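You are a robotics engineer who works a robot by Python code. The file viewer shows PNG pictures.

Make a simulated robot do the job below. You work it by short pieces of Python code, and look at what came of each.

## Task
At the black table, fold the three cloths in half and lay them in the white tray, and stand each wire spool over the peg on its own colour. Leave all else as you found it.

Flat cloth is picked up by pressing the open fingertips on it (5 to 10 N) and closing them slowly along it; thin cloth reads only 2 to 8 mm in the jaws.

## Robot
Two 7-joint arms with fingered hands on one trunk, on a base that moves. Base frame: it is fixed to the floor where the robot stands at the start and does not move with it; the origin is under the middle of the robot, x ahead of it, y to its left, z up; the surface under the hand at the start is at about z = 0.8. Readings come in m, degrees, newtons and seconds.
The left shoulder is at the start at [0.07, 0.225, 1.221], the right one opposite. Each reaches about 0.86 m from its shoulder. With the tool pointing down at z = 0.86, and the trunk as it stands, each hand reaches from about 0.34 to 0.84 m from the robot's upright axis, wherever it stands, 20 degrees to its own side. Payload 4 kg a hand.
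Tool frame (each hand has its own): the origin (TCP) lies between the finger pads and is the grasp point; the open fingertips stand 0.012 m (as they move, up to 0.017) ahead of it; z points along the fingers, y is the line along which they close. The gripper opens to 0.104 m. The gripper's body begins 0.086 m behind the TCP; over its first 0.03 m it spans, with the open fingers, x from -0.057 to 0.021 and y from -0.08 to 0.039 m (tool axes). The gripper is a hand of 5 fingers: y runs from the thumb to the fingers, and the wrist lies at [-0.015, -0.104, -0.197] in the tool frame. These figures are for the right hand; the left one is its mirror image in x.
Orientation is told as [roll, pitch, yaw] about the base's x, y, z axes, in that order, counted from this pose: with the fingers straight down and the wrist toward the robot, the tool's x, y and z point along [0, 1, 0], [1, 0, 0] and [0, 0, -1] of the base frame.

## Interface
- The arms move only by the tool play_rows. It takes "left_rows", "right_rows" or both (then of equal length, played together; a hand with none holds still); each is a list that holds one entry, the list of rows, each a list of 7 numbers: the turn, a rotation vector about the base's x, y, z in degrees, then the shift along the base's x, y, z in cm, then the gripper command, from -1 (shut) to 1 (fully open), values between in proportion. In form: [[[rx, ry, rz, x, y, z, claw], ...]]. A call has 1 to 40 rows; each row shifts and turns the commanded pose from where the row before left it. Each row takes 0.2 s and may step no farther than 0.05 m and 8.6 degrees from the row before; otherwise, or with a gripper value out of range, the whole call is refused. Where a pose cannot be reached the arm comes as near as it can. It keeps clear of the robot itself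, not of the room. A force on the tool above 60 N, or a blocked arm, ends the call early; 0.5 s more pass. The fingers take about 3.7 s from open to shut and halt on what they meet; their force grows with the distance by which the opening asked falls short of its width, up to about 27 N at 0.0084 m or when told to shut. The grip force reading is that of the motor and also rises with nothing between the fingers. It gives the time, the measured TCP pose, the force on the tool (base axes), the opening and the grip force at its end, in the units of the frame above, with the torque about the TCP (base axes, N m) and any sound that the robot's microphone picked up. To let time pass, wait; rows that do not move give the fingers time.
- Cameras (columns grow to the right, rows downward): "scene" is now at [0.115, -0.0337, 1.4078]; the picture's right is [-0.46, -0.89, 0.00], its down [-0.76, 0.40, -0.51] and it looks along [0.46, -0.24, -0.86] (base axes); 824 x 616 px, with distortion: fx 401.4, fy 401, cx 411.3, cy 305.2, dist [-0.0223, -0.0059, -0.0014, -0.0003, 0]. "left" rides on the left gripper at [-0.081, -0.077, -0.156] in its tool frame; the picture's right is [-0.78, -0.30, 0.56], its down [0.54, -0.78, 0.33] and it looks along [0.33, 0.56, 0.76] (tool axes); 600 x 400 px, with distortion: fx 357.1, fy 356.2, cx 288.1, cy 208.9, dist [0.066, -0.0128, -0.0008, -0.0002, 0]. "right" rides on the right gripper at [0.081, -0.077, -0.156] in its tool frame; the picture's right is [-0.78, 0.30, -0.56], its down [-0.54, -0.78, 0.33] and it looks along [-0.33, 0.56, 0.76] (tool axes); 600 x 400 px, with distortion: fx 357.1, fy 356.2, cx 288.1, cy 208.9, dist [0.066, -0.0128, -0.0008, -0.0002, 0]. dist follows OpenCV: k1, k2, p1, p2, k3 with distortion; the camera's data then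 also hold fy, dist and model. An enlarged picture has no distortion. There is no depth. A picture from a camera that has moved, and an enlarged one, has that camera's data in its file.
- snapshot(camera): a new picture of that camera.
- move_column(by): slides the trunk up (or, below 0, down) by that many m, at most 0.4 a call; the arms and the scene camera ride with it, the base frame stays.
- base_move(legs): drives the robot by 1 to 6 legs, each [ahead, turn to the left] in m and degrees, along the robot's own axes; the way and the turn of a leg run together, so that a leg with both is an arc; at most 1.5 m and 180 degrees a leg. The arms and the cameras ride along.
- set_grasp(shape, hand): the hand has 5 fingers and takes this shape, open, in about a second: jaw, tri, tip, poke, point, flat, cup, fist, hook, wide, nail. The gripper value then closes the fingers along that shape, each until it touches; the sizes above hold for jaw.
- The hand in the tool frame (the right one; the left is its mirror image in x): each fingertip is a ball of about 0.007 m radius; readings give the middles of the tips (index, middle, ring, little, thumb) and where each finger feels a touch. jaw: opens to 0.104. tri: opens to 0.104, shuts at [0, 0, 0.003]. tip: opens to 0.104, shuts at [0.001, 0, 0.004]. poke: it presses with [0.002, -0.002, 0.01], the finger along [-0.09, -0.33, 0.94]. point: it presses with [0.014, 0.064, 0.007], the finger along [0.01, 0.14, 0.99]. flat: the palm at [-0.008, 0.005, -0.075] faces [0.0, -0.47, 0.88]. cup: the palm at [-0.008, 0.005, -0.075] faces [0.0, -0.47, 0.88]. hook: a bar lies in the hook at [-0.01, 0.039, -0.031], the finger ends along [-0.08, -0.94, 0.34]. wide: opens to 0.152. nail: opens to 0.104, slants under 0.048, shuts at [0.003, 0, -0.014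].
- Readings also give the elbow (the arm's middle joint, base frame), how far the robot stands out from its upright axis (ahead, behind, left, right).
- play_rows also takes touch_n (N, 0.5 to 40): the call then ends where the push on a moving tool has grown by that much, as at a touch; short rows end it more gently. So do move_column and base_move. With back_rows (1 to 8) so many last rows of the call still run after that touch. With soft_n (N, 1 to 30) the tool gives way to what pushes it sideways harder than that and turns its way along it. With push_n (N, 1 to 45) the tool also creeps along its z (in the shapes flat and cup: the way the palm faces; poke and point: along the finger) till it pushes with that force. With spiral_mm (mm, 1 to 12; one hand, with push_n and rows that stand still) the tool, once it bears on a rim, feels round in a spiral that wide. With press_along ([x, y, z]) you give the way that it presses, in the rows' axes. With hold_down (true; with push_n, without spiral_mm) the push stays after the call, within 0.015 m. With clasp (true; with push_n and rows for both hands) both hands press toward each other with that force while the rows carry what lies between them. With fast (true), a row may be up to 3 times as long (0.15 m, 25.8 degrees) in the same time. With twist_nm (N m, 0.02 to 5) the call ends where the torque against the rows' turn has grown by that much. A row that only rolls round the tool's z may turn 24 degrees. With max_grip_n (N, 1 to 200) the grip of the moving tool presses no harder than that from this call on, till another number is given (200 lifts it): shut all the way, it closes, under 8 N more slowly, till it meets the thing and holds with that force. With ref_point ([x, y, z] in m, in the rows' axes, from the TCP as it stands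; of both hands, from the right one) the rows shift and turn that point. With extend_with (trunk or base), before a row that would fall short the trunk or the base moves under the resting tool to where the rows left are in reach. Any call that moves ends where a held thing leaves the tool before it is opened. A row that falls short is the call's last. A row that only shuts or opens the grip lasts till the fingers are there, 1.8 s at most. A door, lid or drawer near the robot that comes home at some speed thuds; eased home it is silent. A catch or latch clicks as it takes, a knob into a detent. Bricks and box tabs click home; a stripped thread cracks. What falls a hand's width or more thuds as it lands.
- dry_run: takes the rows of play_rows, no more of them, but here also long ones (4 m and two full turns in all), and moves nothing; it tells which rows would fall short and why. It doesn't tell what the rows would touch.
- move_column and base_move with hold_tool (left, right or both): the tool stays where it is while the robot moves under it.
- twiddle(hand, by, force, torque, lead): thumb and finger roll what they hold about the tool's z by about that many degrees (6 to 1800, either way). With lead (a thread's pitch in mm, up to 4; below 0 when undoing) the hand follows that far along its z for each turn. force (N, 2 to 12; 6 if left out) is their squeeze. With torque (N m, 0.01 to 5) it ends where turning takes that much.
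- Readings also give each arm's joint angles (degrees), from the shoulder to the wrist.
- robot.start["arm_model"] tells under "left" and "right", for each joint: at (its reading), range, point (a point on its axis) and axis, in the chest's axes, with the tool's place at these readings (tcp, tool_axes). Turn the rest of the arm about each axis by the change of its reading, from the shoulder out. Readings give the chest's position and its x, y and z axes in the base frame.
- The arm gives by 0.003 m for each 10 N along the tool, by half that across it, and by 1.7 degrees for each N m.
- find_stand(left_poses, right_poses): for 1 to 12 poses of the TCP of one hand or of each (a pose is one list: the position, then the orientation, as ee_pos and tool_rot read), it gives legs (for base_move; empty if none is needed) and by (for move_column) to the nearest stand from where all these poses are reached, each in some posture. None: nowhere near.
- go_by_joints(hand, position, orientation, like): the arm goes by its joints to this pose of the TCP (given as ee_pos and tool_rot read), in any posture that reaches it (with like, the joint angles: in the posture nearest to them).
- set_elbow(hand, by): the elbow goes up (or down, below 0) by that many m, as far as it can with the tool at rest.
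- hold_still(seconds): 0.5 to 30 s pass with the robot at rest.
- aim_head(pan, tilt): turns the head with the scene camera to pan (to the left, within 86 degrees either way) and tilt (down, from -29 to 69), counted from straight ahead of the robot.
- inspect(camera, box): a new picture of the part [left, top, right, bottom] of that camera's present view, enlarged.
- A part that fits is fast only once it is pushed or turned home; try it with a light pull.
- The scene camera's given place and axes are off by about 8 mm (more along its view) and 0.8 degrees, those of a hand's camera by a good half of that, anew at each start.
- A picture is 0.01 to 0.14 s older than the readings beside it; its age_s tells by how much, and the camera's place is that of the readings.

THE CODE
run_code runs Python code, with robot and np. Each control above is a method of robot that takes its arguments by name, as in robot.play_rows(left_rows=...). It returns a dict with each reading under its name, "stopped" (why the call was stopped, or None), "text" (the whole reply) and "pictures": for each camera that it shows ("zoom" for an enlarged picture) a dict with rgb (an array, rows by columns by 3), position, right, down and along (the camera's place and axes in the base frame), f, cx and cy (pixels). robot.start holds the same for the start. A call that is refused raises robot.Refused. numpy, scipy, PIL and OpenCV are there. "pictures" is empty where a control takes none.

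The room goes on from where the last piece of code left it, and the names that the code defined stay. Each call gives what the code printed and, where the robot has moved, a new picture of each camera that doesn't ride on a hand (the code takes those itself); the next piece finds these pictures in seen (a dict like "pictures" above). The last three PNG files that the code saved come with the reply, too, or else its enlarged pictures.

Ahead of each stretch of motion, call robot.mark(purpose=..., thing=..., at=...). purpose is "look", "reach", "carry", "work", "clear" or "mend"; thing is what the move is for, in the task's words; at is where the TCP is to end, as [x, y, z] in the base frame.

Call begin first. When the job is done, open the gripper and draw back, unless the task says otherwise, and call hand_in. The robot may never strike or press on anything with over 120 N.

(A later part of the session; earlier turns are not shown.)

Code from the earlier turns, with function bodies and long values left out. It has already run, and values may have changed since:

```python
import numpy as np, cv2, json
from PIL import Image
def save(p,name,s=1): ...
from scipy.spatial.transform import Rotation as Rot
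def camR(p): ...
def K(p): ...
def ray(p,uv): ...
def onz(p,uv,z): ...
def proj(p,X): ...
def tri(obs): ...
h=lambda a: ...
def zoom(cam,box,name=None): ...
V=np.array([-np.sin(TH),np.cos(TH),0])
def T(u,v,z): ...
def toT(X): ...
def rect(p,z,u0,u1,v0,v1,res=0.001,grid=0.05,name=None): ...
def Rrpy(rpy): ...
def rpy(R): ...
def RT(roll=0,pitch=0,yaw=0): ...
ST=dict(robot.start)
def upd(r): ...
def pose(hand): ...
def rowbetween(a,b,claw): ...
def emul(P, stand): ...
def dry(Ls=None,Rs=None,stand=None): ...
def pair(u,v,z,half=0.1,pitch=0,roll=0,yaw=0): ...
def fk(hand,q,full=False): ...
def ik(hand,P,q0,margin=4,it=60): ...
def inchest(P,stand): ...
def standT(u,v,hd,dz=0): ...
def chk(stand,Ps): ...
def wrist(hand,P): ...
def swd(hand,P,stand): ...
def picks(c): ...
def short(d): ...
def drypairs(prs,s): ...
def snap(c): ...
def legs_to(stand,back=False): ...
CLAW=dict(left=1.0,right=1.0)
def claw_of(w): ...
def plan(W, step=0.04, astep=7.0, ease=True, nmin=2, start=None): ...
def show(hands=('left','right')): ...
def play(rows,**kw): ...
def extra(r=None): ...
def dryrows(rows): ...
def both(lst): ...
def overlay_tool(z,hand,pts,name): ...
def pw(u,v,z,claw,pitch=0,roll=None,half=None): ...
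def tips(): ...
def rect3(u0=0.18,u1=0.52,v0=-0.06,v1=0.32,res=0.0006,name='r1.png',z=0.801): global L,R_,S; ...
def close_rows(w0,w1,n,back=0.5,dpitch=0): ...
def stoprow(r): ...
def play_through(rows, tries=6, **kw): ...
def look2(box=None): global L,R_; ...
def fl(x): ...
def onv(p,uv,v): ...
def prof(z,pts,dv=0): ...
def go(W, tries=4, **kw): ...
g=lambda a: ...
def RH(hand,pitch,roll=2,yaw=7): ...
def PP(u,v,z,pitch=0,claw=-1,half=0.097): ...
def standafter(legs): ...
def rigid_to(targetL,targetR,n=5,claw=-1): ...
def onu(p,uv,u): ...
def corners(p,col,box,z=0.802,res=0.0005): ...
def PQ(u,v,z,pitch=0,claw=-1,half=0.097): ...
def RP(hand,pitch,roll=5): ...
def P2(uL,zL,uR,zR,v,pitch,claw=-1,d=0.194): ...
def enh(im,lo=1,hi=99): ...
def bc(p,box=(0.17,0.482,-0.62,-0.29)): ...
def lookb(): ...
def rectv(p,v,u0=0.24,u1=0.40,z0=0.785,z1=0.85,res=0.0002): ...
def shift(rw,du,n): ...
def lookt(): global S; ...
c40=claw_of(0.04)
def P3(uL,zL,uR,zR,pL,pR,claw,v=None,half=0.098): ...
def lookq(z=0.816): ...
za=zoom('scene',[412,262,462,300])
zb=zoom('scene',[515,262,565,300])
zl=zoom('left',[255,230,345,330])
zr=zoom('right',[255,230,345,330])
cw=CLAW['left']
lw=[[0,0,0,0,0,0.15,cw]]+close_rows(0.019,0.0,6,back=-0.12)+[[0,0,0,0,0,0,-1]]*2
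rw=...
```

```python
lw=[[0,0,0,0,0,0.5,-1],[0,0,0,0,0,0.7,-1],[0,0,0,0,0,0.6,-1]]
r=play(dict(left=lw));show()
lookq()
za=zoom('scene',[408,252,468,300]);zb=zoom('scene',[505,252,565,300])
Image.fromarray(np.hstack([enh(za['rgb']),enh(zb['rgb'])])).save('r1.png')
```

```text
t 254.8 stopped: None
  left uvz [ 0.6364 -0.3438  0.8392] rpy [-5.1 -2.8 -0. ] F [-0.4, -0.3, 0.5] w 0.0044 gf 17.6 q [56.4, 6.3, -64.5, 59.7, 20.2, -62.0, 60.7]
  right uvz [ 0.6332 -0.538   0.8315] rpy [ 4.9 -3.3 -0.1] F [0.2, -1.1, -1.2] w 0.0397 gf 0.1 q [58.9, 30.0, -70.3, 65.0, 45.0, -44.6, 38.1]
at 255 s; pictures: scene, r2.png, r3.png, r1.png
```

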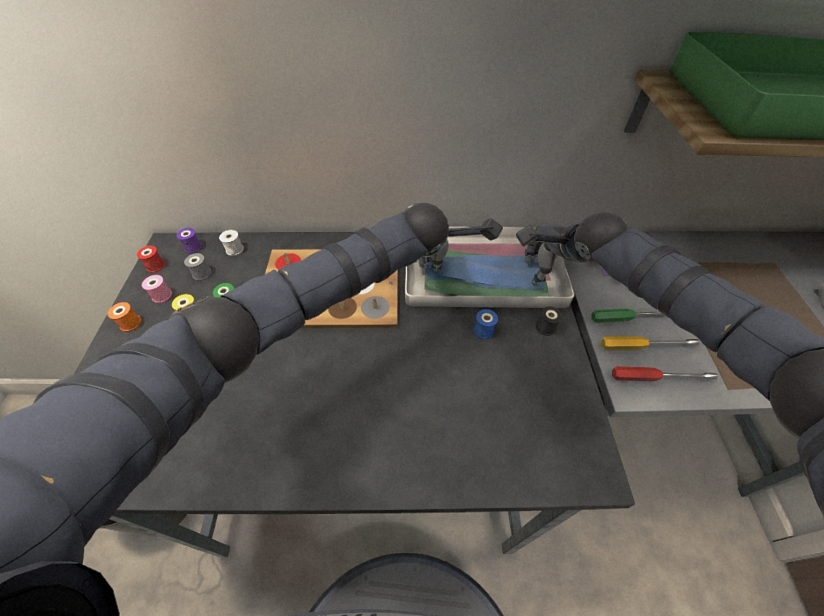

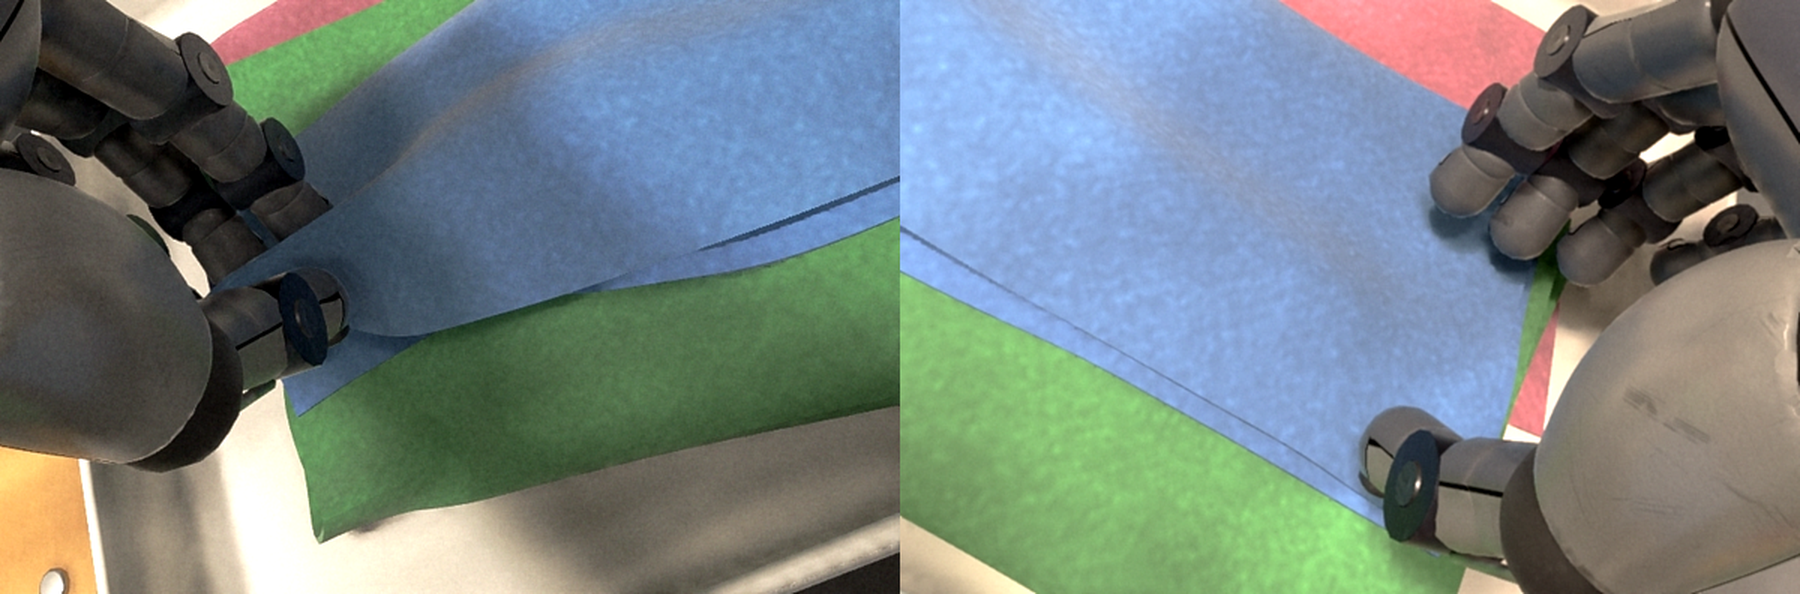

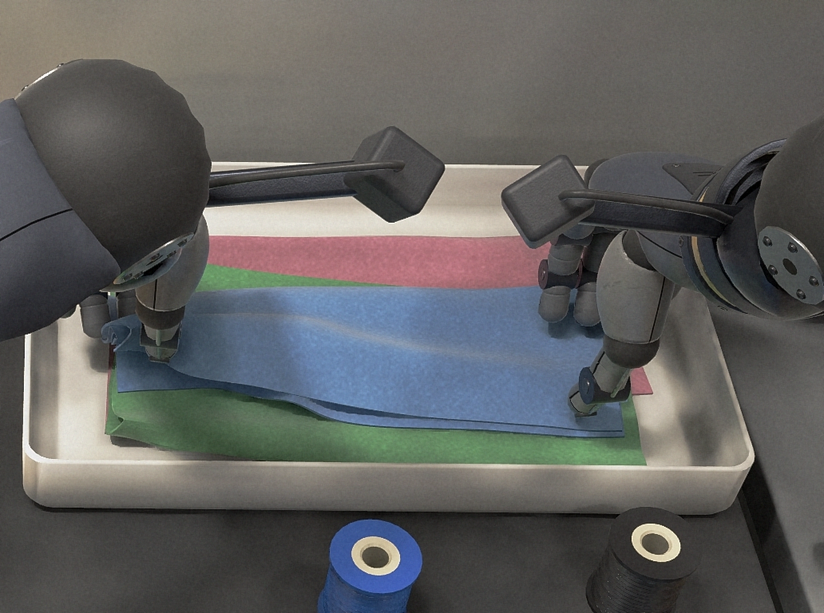

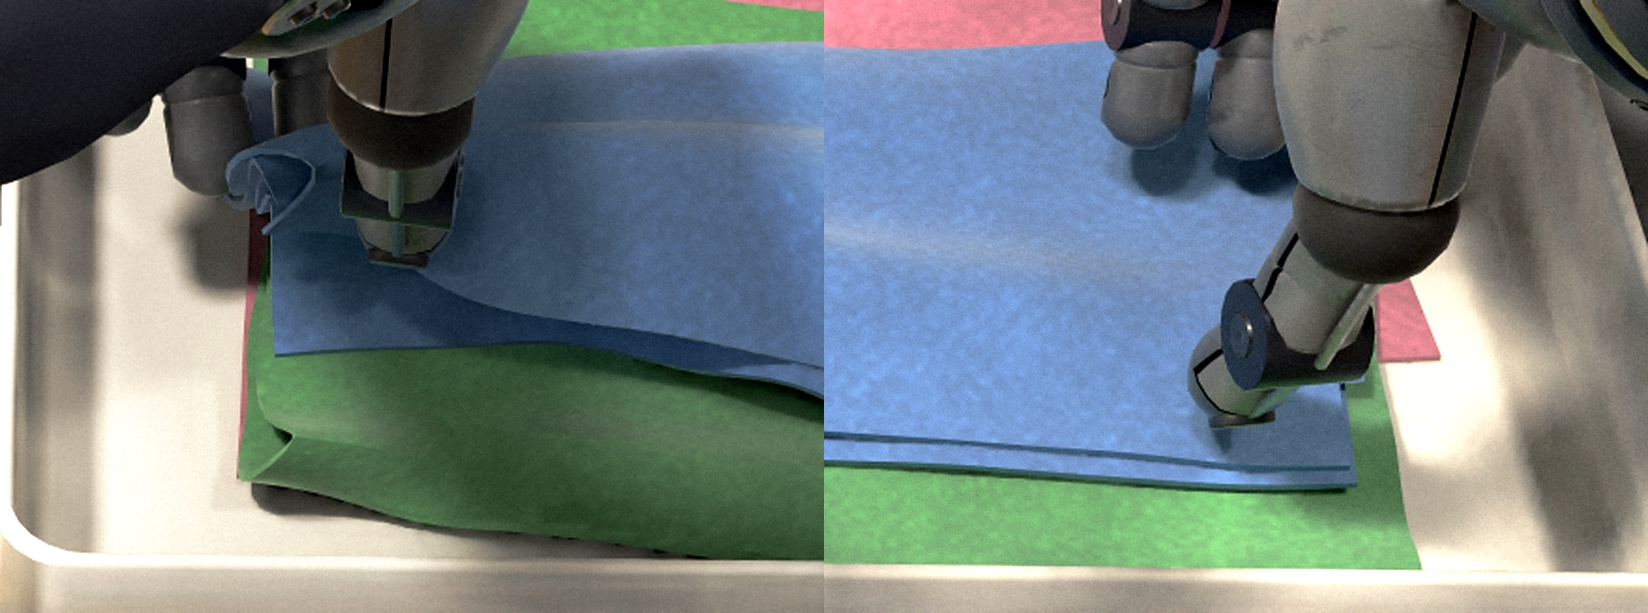

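```python
r=go(dict(right=[(T(0.626,-0.539,0.829),RT(5,-4.6,0),c40)]),step=0.005);show(['right'])
rw=[[0,0,0,0,0,0,c40]]*6+close_rows(0.04,0.019,7,back=-0.35,dpitch=0)
r=play_through(dict(right=rw),push_n=5.5);show();tips()
lookq()
za=zoom('scene',[408,252,468,300]);zb=zoom('scene',[505,252,565,300])
Image.fromarray(np.hstack([enh(za['rgb']),enh(zb['rgb'])])).save('r1.png')
```

```text
t 255.9 stopped: None
  right uvz [ 0.6259 -0.5388  0.8292] rpy [ 4.9 -4.8  0.3] F [1.5, -1.6, 1.0] w 0.0397 gf 0.0 q [57.4, 31.8, -70.0, 68.2, 42.2, -43.6, 40.4]
t 259.0 stopped: None
  left uvz [ 0.6358 -0.3435  0.8397] rpy [-5.1 -2.9 -0. ] F [-0.2, -0.4, 0.4] w 0.0044 gf 18.4 q [56.4, 6.3, -64.5, 59.6, 20.2, -62.0, 60.7]
  right uvz [ 0.6346 -0.5372  0.8212] rpy [ 4.9 -5.   0.4] F [-0.4, -0.8, 6.9] w 0.0173 gf 1.4 q [57.4, 29.6, -70.0, 64.1, 42.9, -41.7, 38.6]
left [0.01, 0.04, 0.18]
[[ 0.6467 -0.3499  0.8364]
 [ 0.6462 -0.3329  0.8368]
 [ 0.6412 -0.3162  0.8363]
 [ 0.6408 -0.3016  0.8489]
 [ 0.6281 -0.3462  0.8369]]
right [0.26, 0.04, 0.17]
[[ 0.6485 -0.5305  0.8194]
 [ 0.6492 -0.5475  0.8192]
 [ 0.6461 -0.5639  0.8203]
 [ 0.6467 -0.5811  0.8311]
 [ 0.6246 -0.536   0.8188]]
at 259 s; pictures: scene, r2.png, r3.png, r1.png
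```

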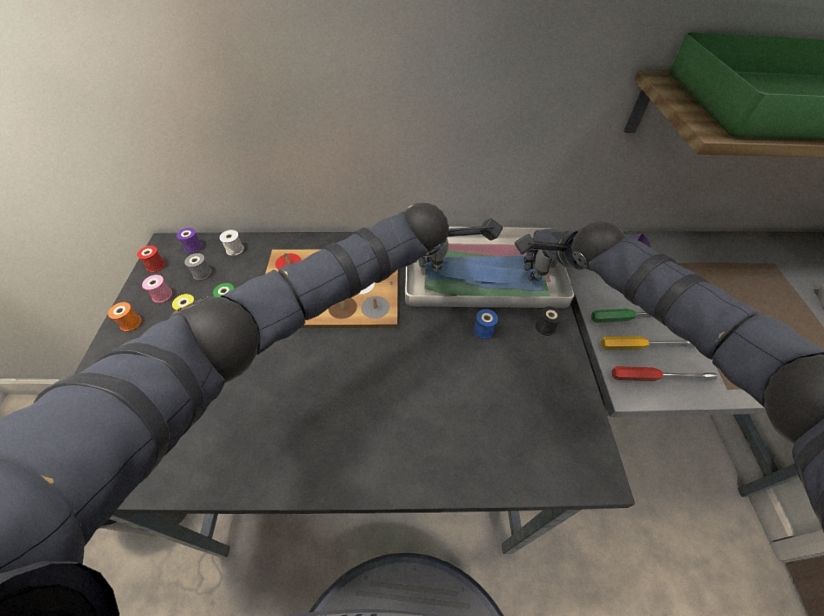

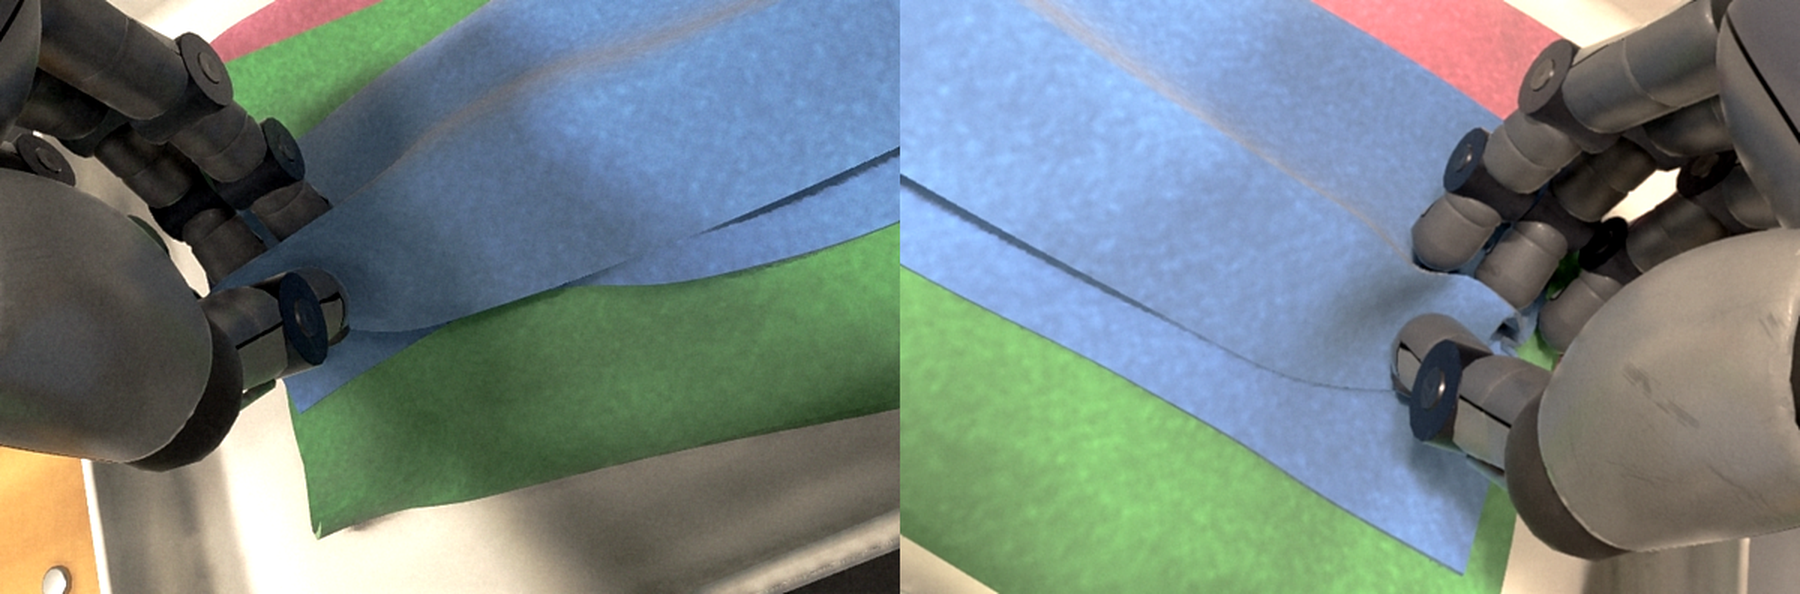

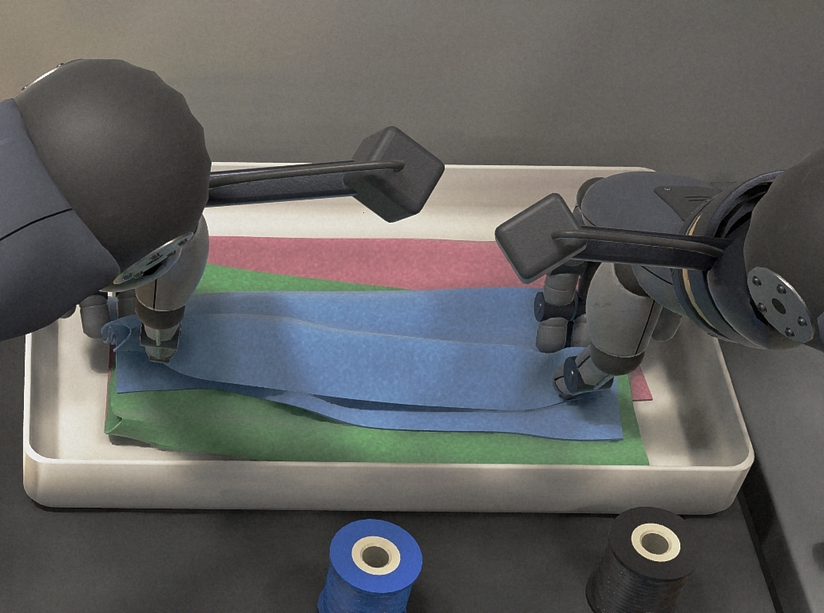

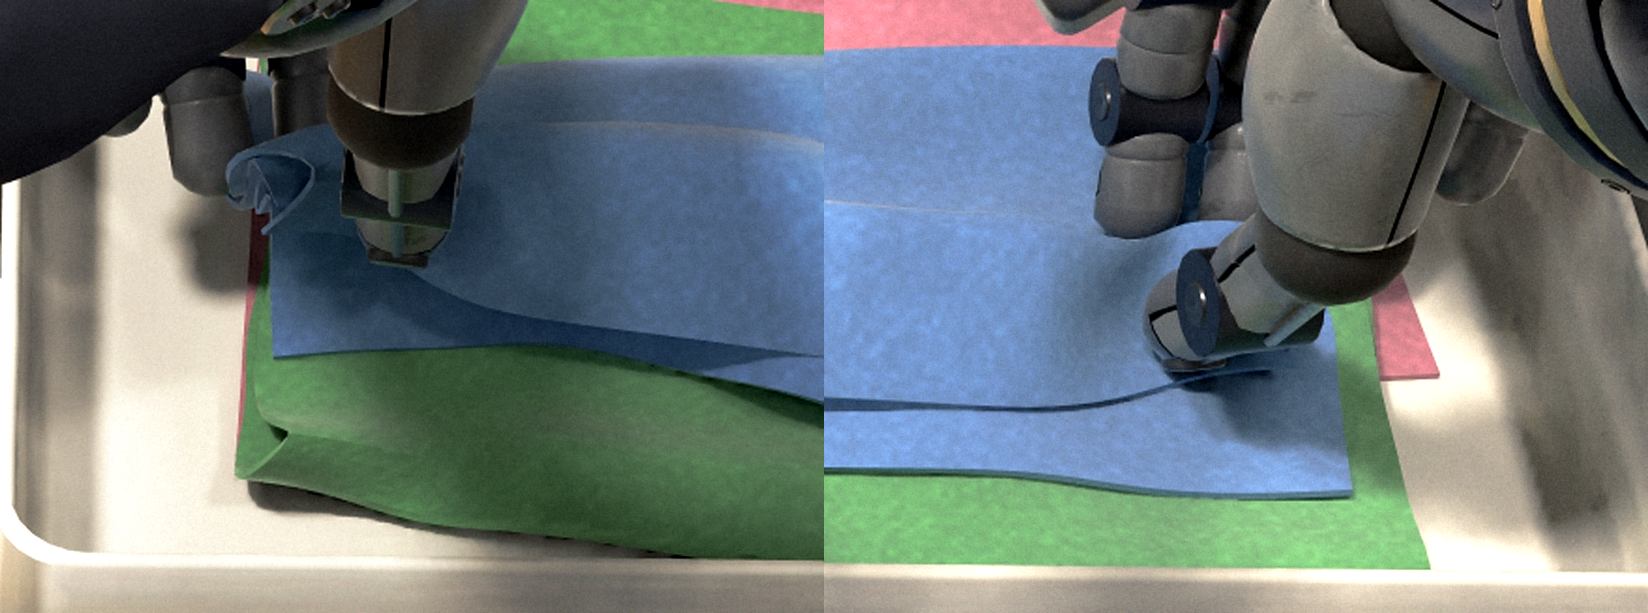

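```python
cw=CLAW['right']
rw=close_rows(0.019,0.0,6,back=-0.12)+[[0,0,0,0,0,0,-1]]*2
for a in rw[1:4]: a[5]=0.05
r=play_through(dict(right=rw),max_grip_n=18);show()
if ST['right_grip_width']>0.003:
    r=play(dict(right=[[0,0,0,0,0,0.5,-1],[0,0,0,0,0,0.8,-1],[0,0,0,0,0,0.7,-1]]));show()
lookq()
za=zoom('scene',[408,252,468,300]);zb=zoom('scene',[505,252,565,300])
Image.fromarray(np.hstack([enh(za['rgb']),enh(zb['rgb'])])).save('r1.png')
```

```text
t 261.3 stopped: None
  left uvz [ 0.636  -0.3435  0.8396] rpy [-5.1 -2.8 -0. ] F [-0.3, -0.6, 0.5] w 0.0044 gf 17.7 q [56.4, 6.3, -64.5, 59.7, 20.2, -62.0, 60.7]
  right uvz [ 0.6366 -0.537   0.8216] rpy [ 4.8 -5.   0.4] F [-0.4, 0.2, 5.5] w 0.0053 gf 17.9 q [57.6, 29.3, -70.0, 63.6, 43.0, -41.7, 38.3]
t 262.3 stopped: None
  left uvz [ 0.6364 -0.3438  0.8395] rpy [-5.1 -2.8 -0. ] F [-0.2, -0.3, 0.6] w 0.0044 gf 18.0 q [56.4, 6.3, -64.5, 59.7, 20.2, -62.0, 60.7]
  right uvz [ 0.6367 -0.5379  0.8396] rpy [ 4.9 -4.9  0.3] F [0.5, 0.5, 0.2] w 0.0028 gf 18.3 q [58.7, 30.4, -69.3, 66.0, 43.8, -44.2, 38.3]
at 262 s; pictures: scene, r2.png, r3.png, r1.png
```

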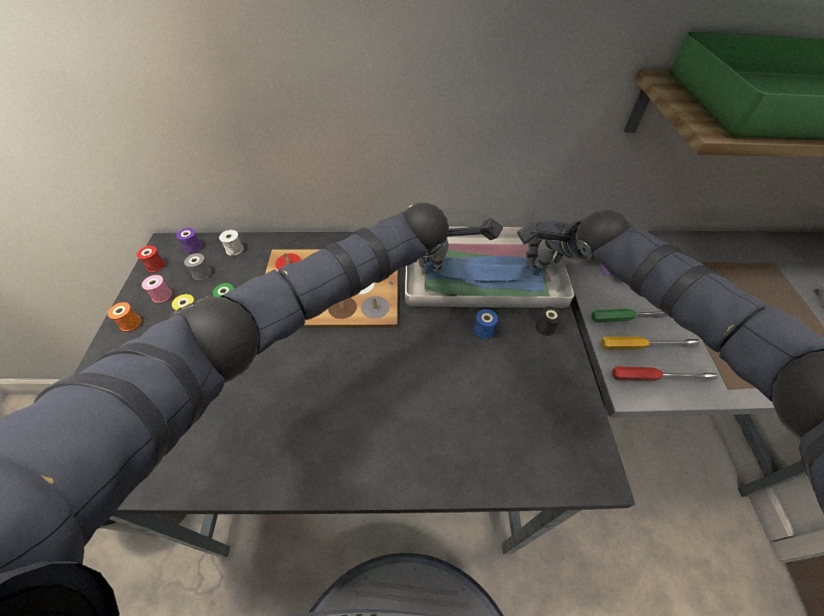

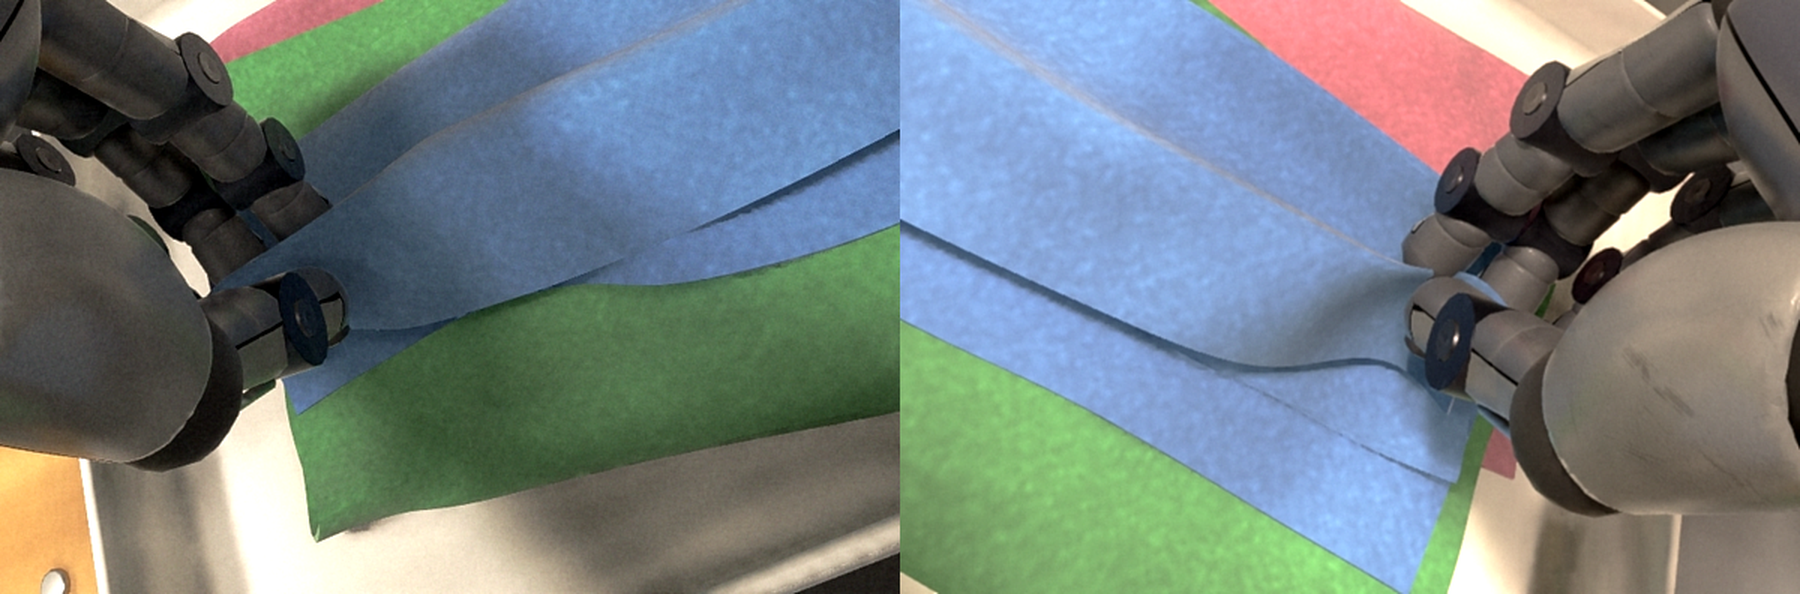

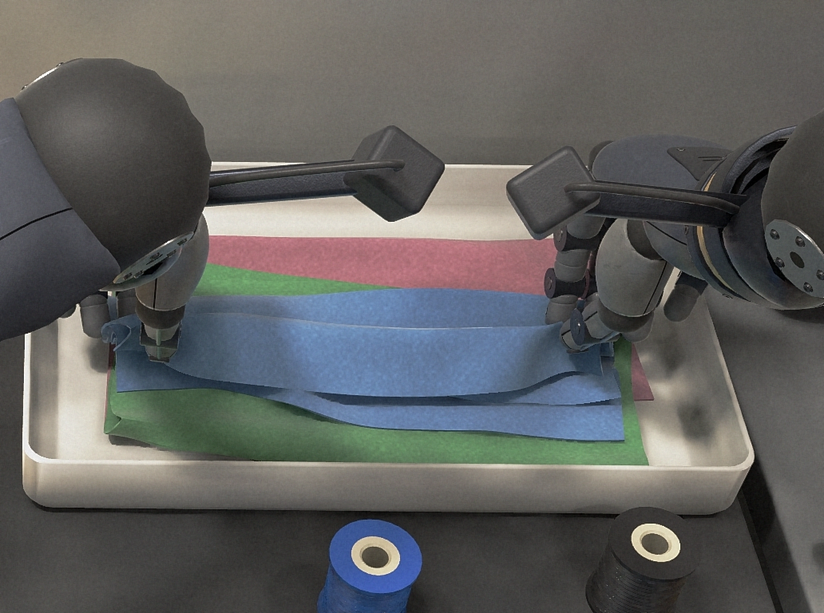

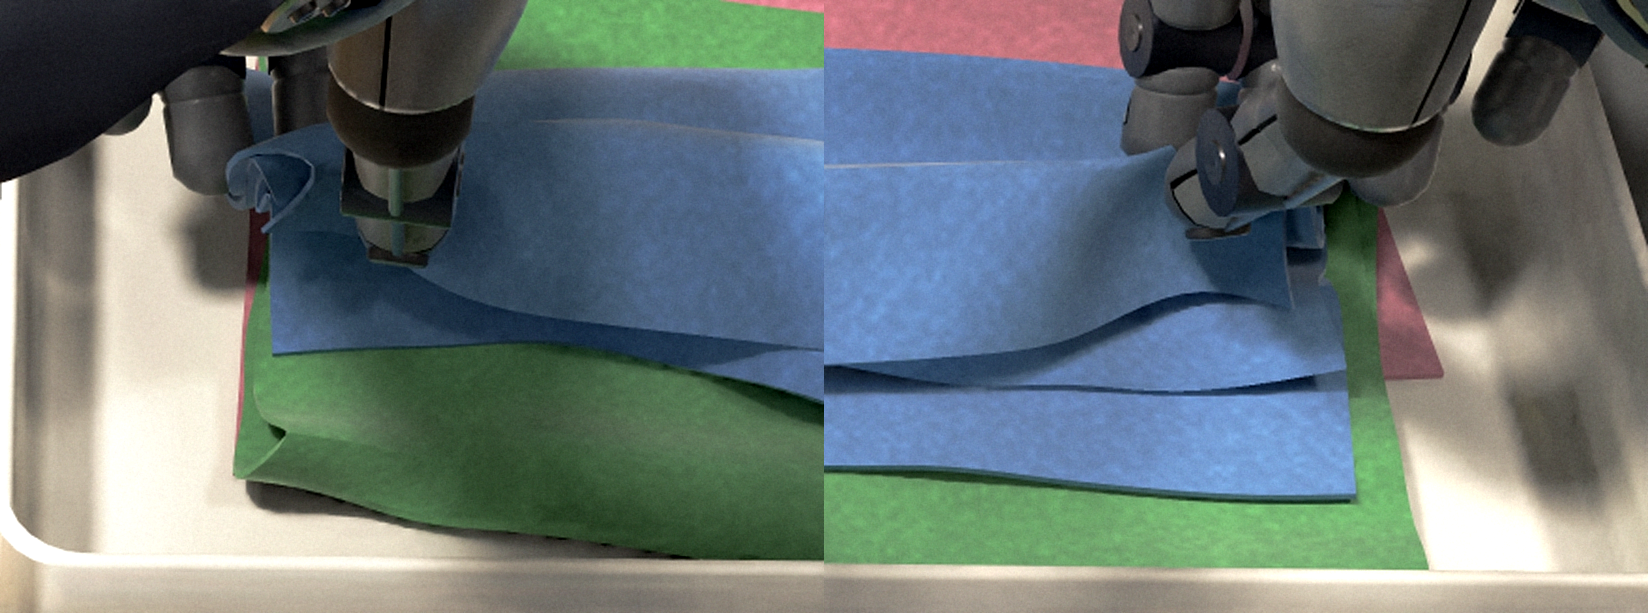

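```python
tv=-0.441;D=0.194
W=both([P2(0.64,0.88,0.64,0.88,tv,-5,d=D),P2(0.642,0.94,0.642,0.94,tv,-7,d=D)])
rows=plan(W,step=0.015);d=dryrows(rows);print(d)
robot.mark(purpose='mend',thing='blue cloth',at=[float(x) for x in T(0.62,tv,1.05)])
r=play(rows);show()
S=snap('scene');look2([390,160,610,315])
```

```text
{'every row is in reach': ''}
t 264.5 stopped: None
  left uvz [ 0.6422 -0.3435  0.9396] rpy [-5.1 -6.8 -0. ] F [-0.1, 0.2, 0.9] w 0.0043 gf 18.3 q [62.3, 9.4, -62.2, 70.8, 21.8, -72.1, 60.4]
  right uvz [ 0.6421 -0.5383  0.9402] rpy [ 5.2 -6.9 -0.1] F [-0.3, -0.1, 0.2] w 0.0026 gf 18.1 q [65.0, 34.1, -65.7, 75.3, 46.3, -54.3, 38.9]
at 265 s; pictures: scene, r2.png, r3.png
```

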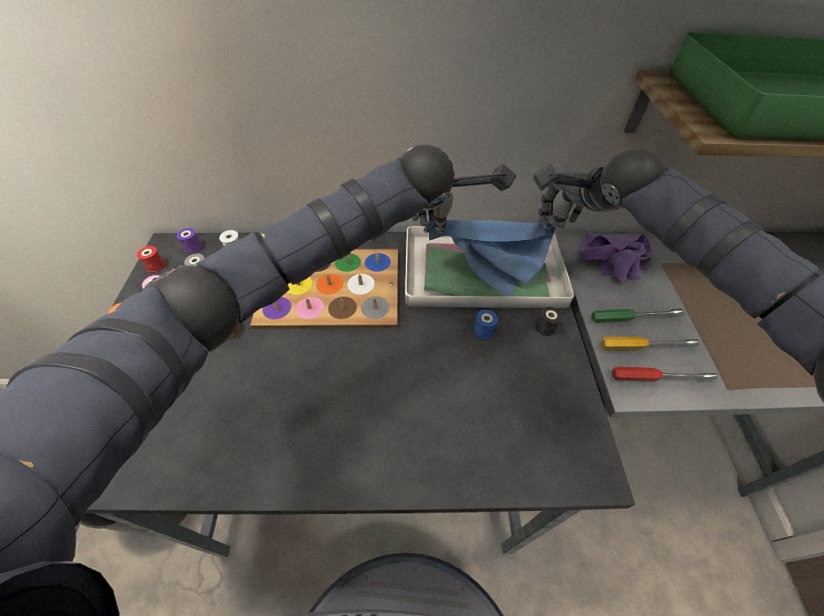

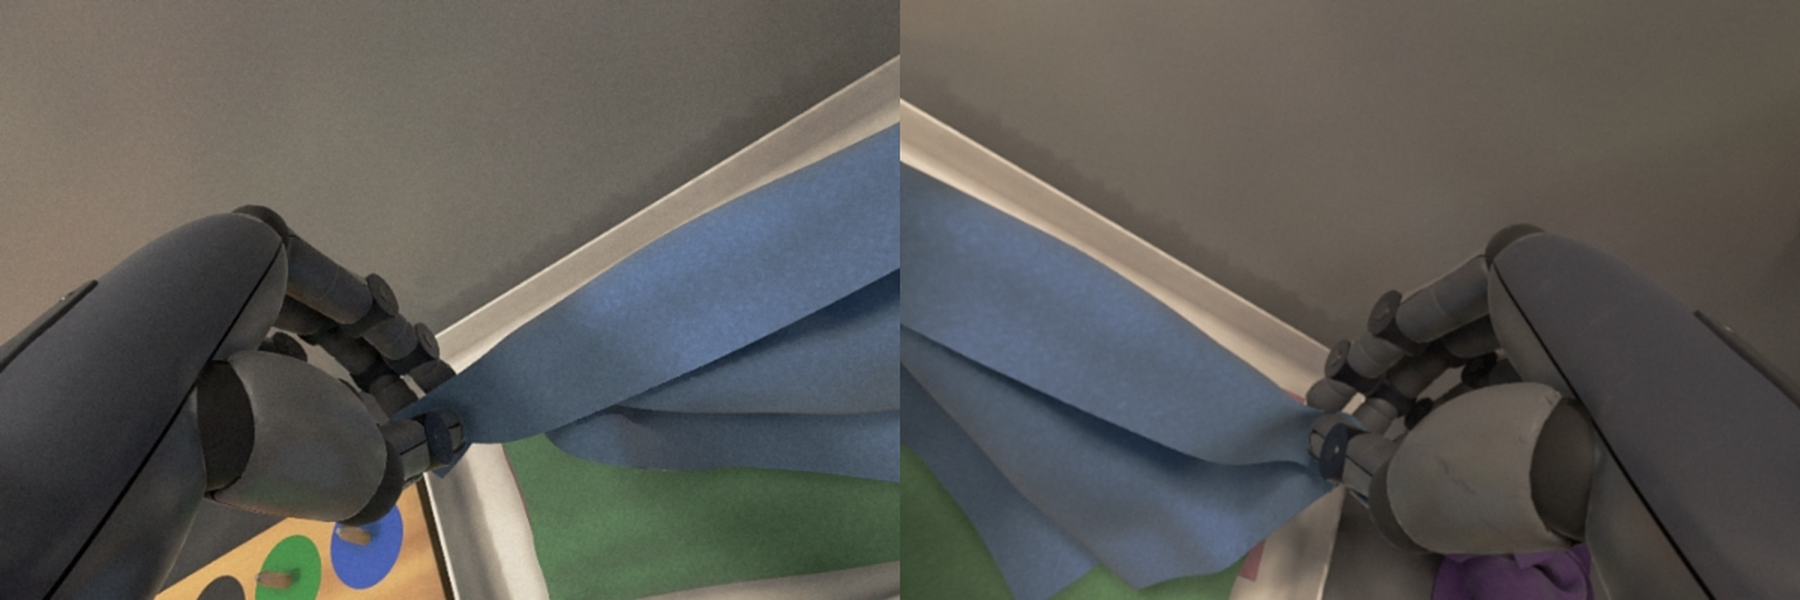

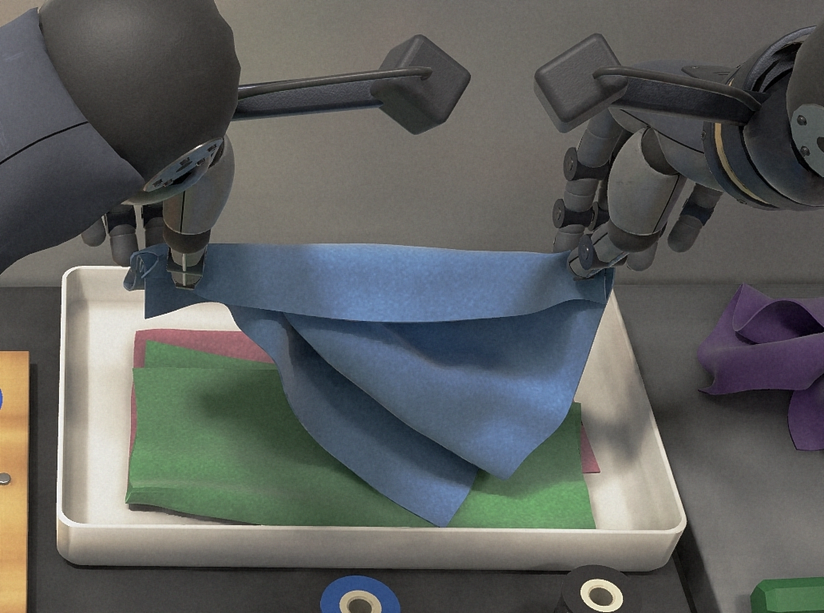

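```python
def PT(th,u,vm,zL,pitch=-7,clL=-1,clR=-1,d=0.194):
    t=np.radians(th);h=d*np.cos(t)/2
    Rp=Rot.from_rotvec(V*np.radians(pitch)).as_matrix()
    return (T(u,vm+h,zL),Rp@RT(-5-0.9*th,0,0),clL),(T(u,vm-h,zL+d*np.sin(t)),Rp@RT(5-0.2*th,0,0),clR)
turn=[PT(th,0.642-0.022*th/78,-0.441-0.009*th/78,0.94+0.02*min(1,th/40)) for th in(13,26,39,52,65,78)]
rows=plan(both(turn),step=0.02,astep=5);d=dryrows(rows);print(len(rows['left']),d)
for hd,P in zip(('left','right'),turn[-1]):
    p,R,_=P;s=1 if hd=='right' else -1
    print(hd,toT(p),'wrist',toT(p+R@np.array([-0.015*s,-0.104,-0.197])),'cam',toT(p+R@np.array([0.081*s,-0.077,-0.156])))
```

```text
17 {'every row is in reach': ''}
left [ 0.62   -0.4298  0.96  ] wrist [ 0.5124 -0.2355  0.9829] cam [ 0.5292 -0.2997  1.0679]
right [ 0.62   -0.4702  1.1498] wrist [ 0.4928 -0.4487  1.332 ] cam [ 0.5267 -0.3619  1.2778]
at 265 s; pictures: scene
```

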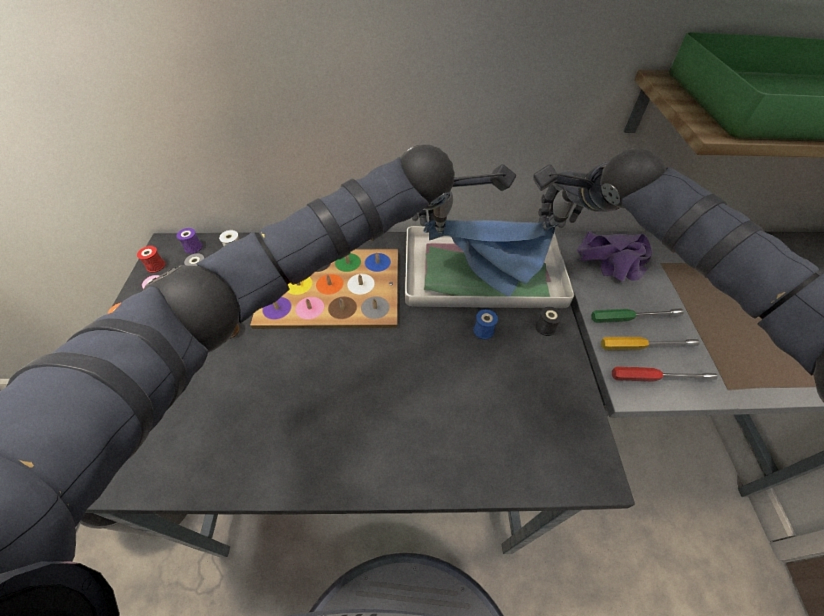

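```python
turn=[PT(th,0.642-0.022*th/78,-0.441-0.009*th/78,0.94+0.02*min(1,th/40),d=0.1925) for th in(13,26,39,52,65,78)]
rows=plan(both(turn),step=0.018,astep=5)
robot.mark(purpose='mend',thing='blue cloth',at=[float(x) for x in turn[-1][1][0]])
r=play(rows);show()
S=snap('scene');look2([380,60,620,320])
```

```text
t 268.5 stopped: None
  left uvz [ 0.6199 -0.4303  0.9606] rpy [-75.   -7.    0.4] F [2.5, 6.9, 0.8] w 0.004 gf 18.0 q [46.1, 14.5, -55.8, 67.0, 87.0, -8.6, 31.7]
  right uvz [ 0.6195 -0.4693  1.1482] rpy [-10.6  -7.1   0.3] F [0.6, -0.7, -1.0] w 0.0026 gf 17.5 q [88.7, 23.4, -68.3, 81.0, 45.9, -87.1, 41.7]
at 269 s; pictures: scene, r2.png, r3.png
```

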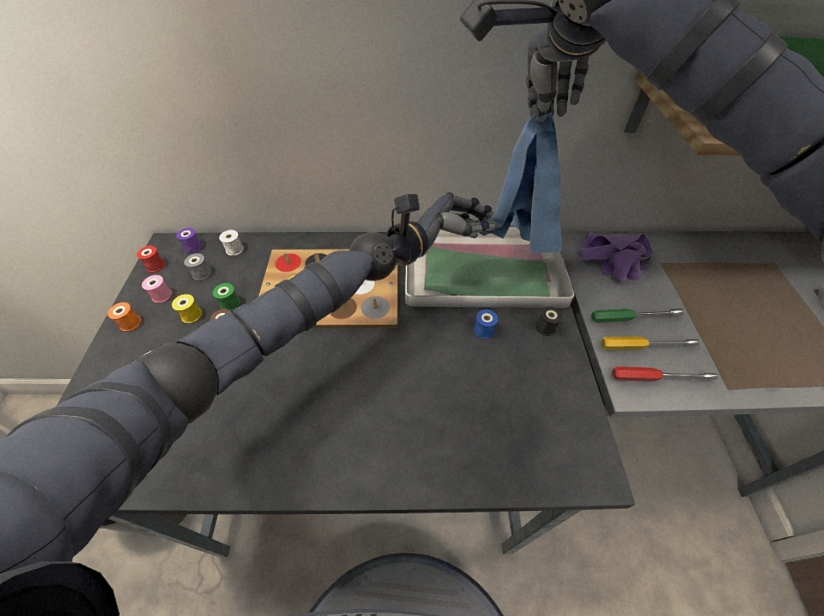

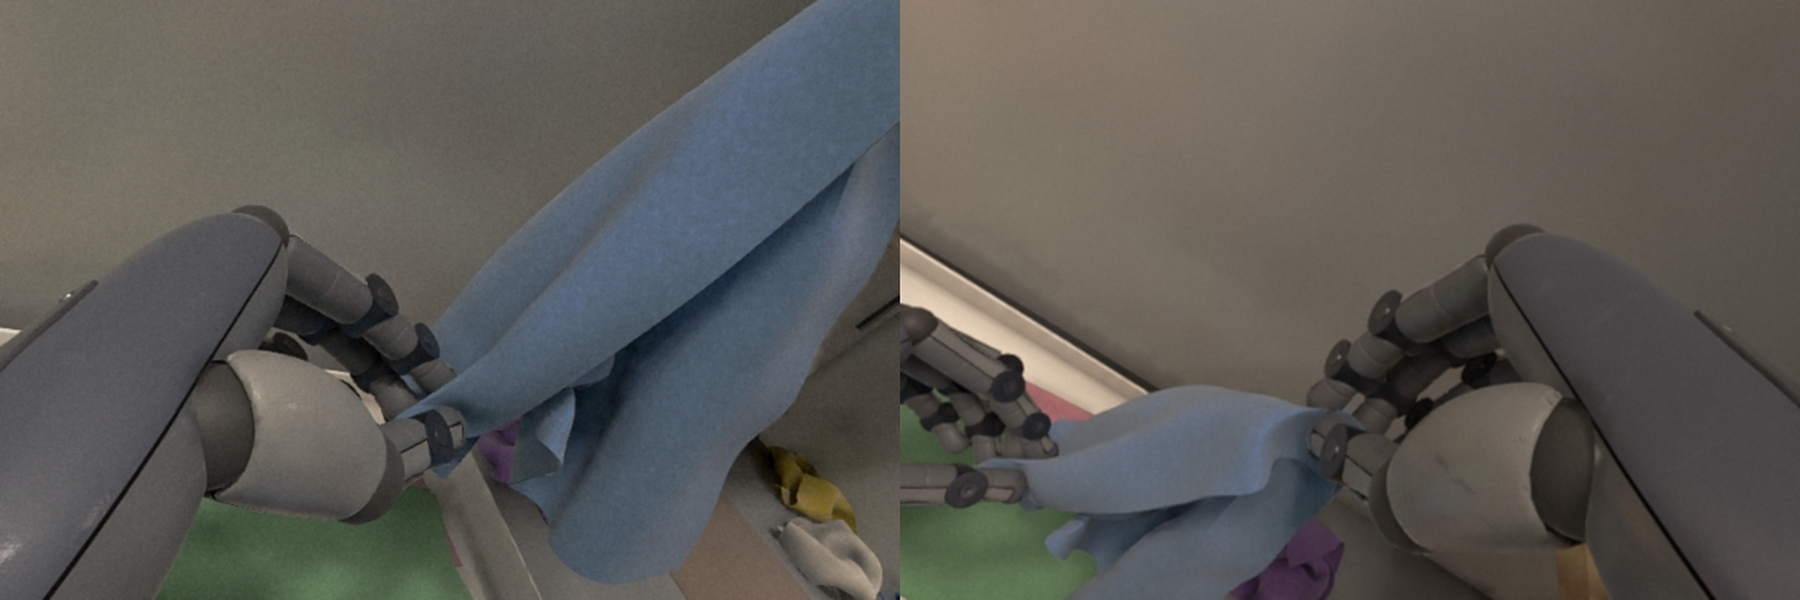

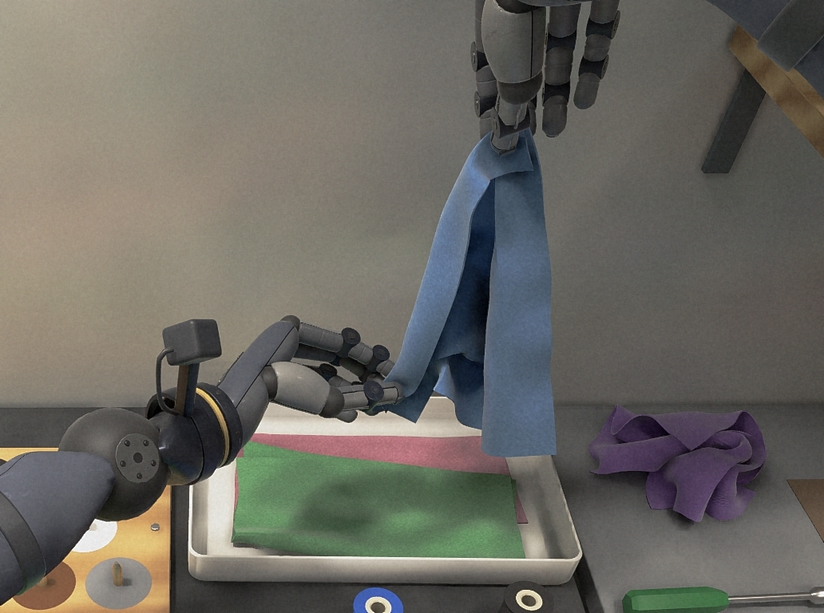

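```python
lw=[[0,0,0,0,0,0,claw_of(0.014)],[0,0,0,0,0,0,claw_of(0.03)]]+[[0,0,0,0,0,0,claw_of(0.03)]]*4
r=play_through(dict(left=lw));show()
S=snap('scene');look2([430,150,600,290])
```

```text
t 272.5 stopped: None
  left uvz [ 0.6198 -0.4305  0.9606] rpy [-75.   -7.    0.4] F [2.3, 6.9, 0.7] w 0.0304 gf 0.0 q [46.1, 14.5, -55.8, 67.1, 87.0, -8.6, 31.8]
  right uvz [ 0.6195 -0.4694  1.148 ] rpy [-10.6  -7.1   0.3] F [0.7, -0.8, -0.9] w 0.0026 gf 17.9 q [88.7, 23.4, -68.3, 81.0, 45.9, -87.1, 41.7]
at 273 s; pictures: scene, r2.png, r3.png
```

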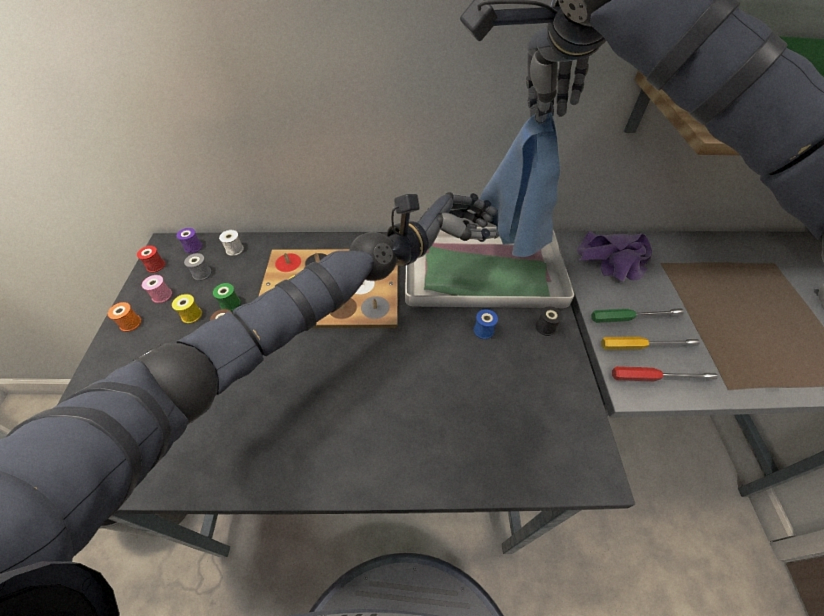

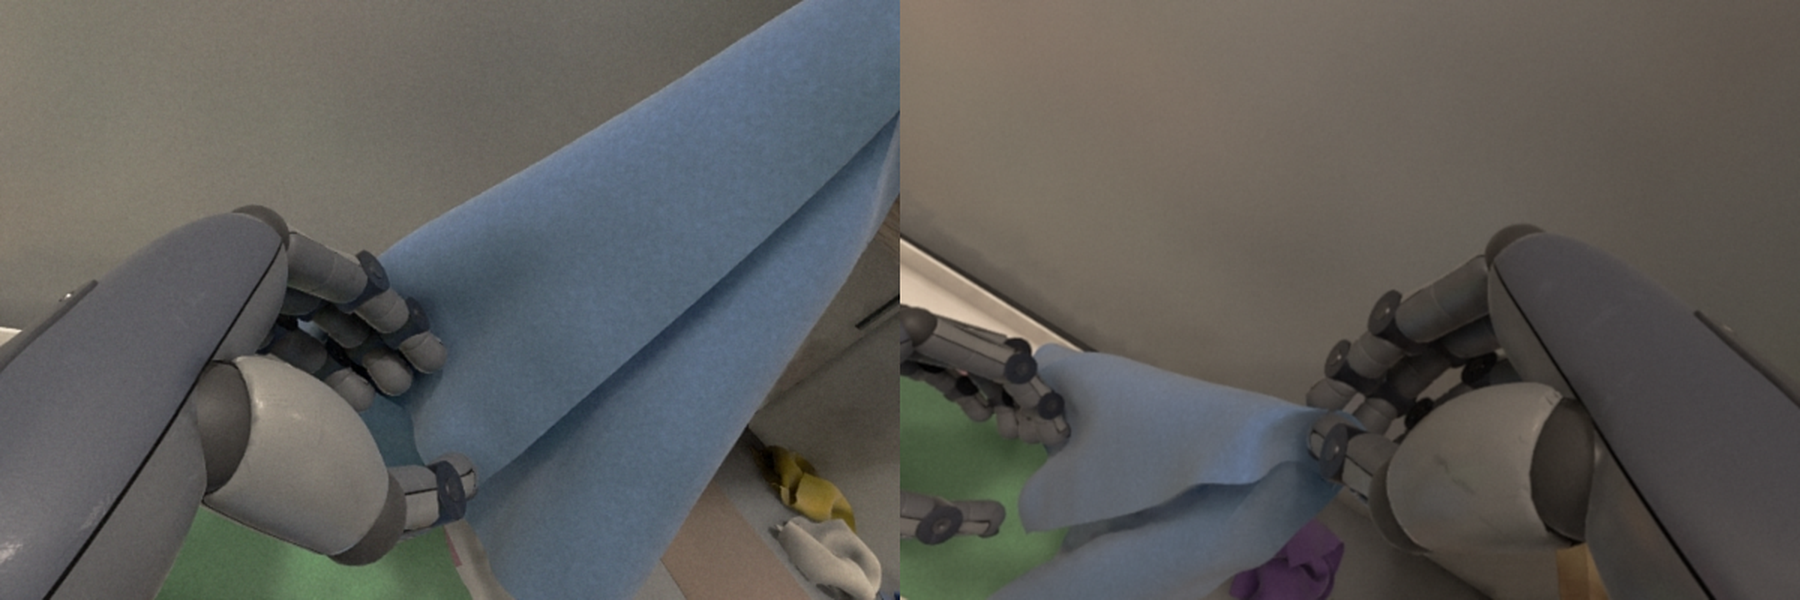

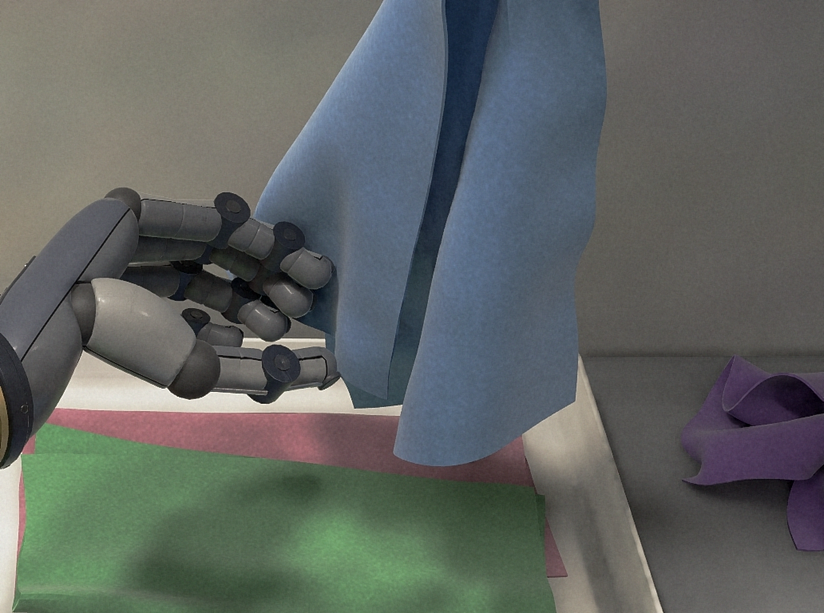

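```python
zs=zoom('scene',[470,170,570,265],'r1.png');zr=zoom('right',[20,220,260,400],'r2.png');zl=zoom('left',[240,200,520,400],'r3.png')
```

```text
at 277 s; pictures: r1.png, r2.png, r3.png
```

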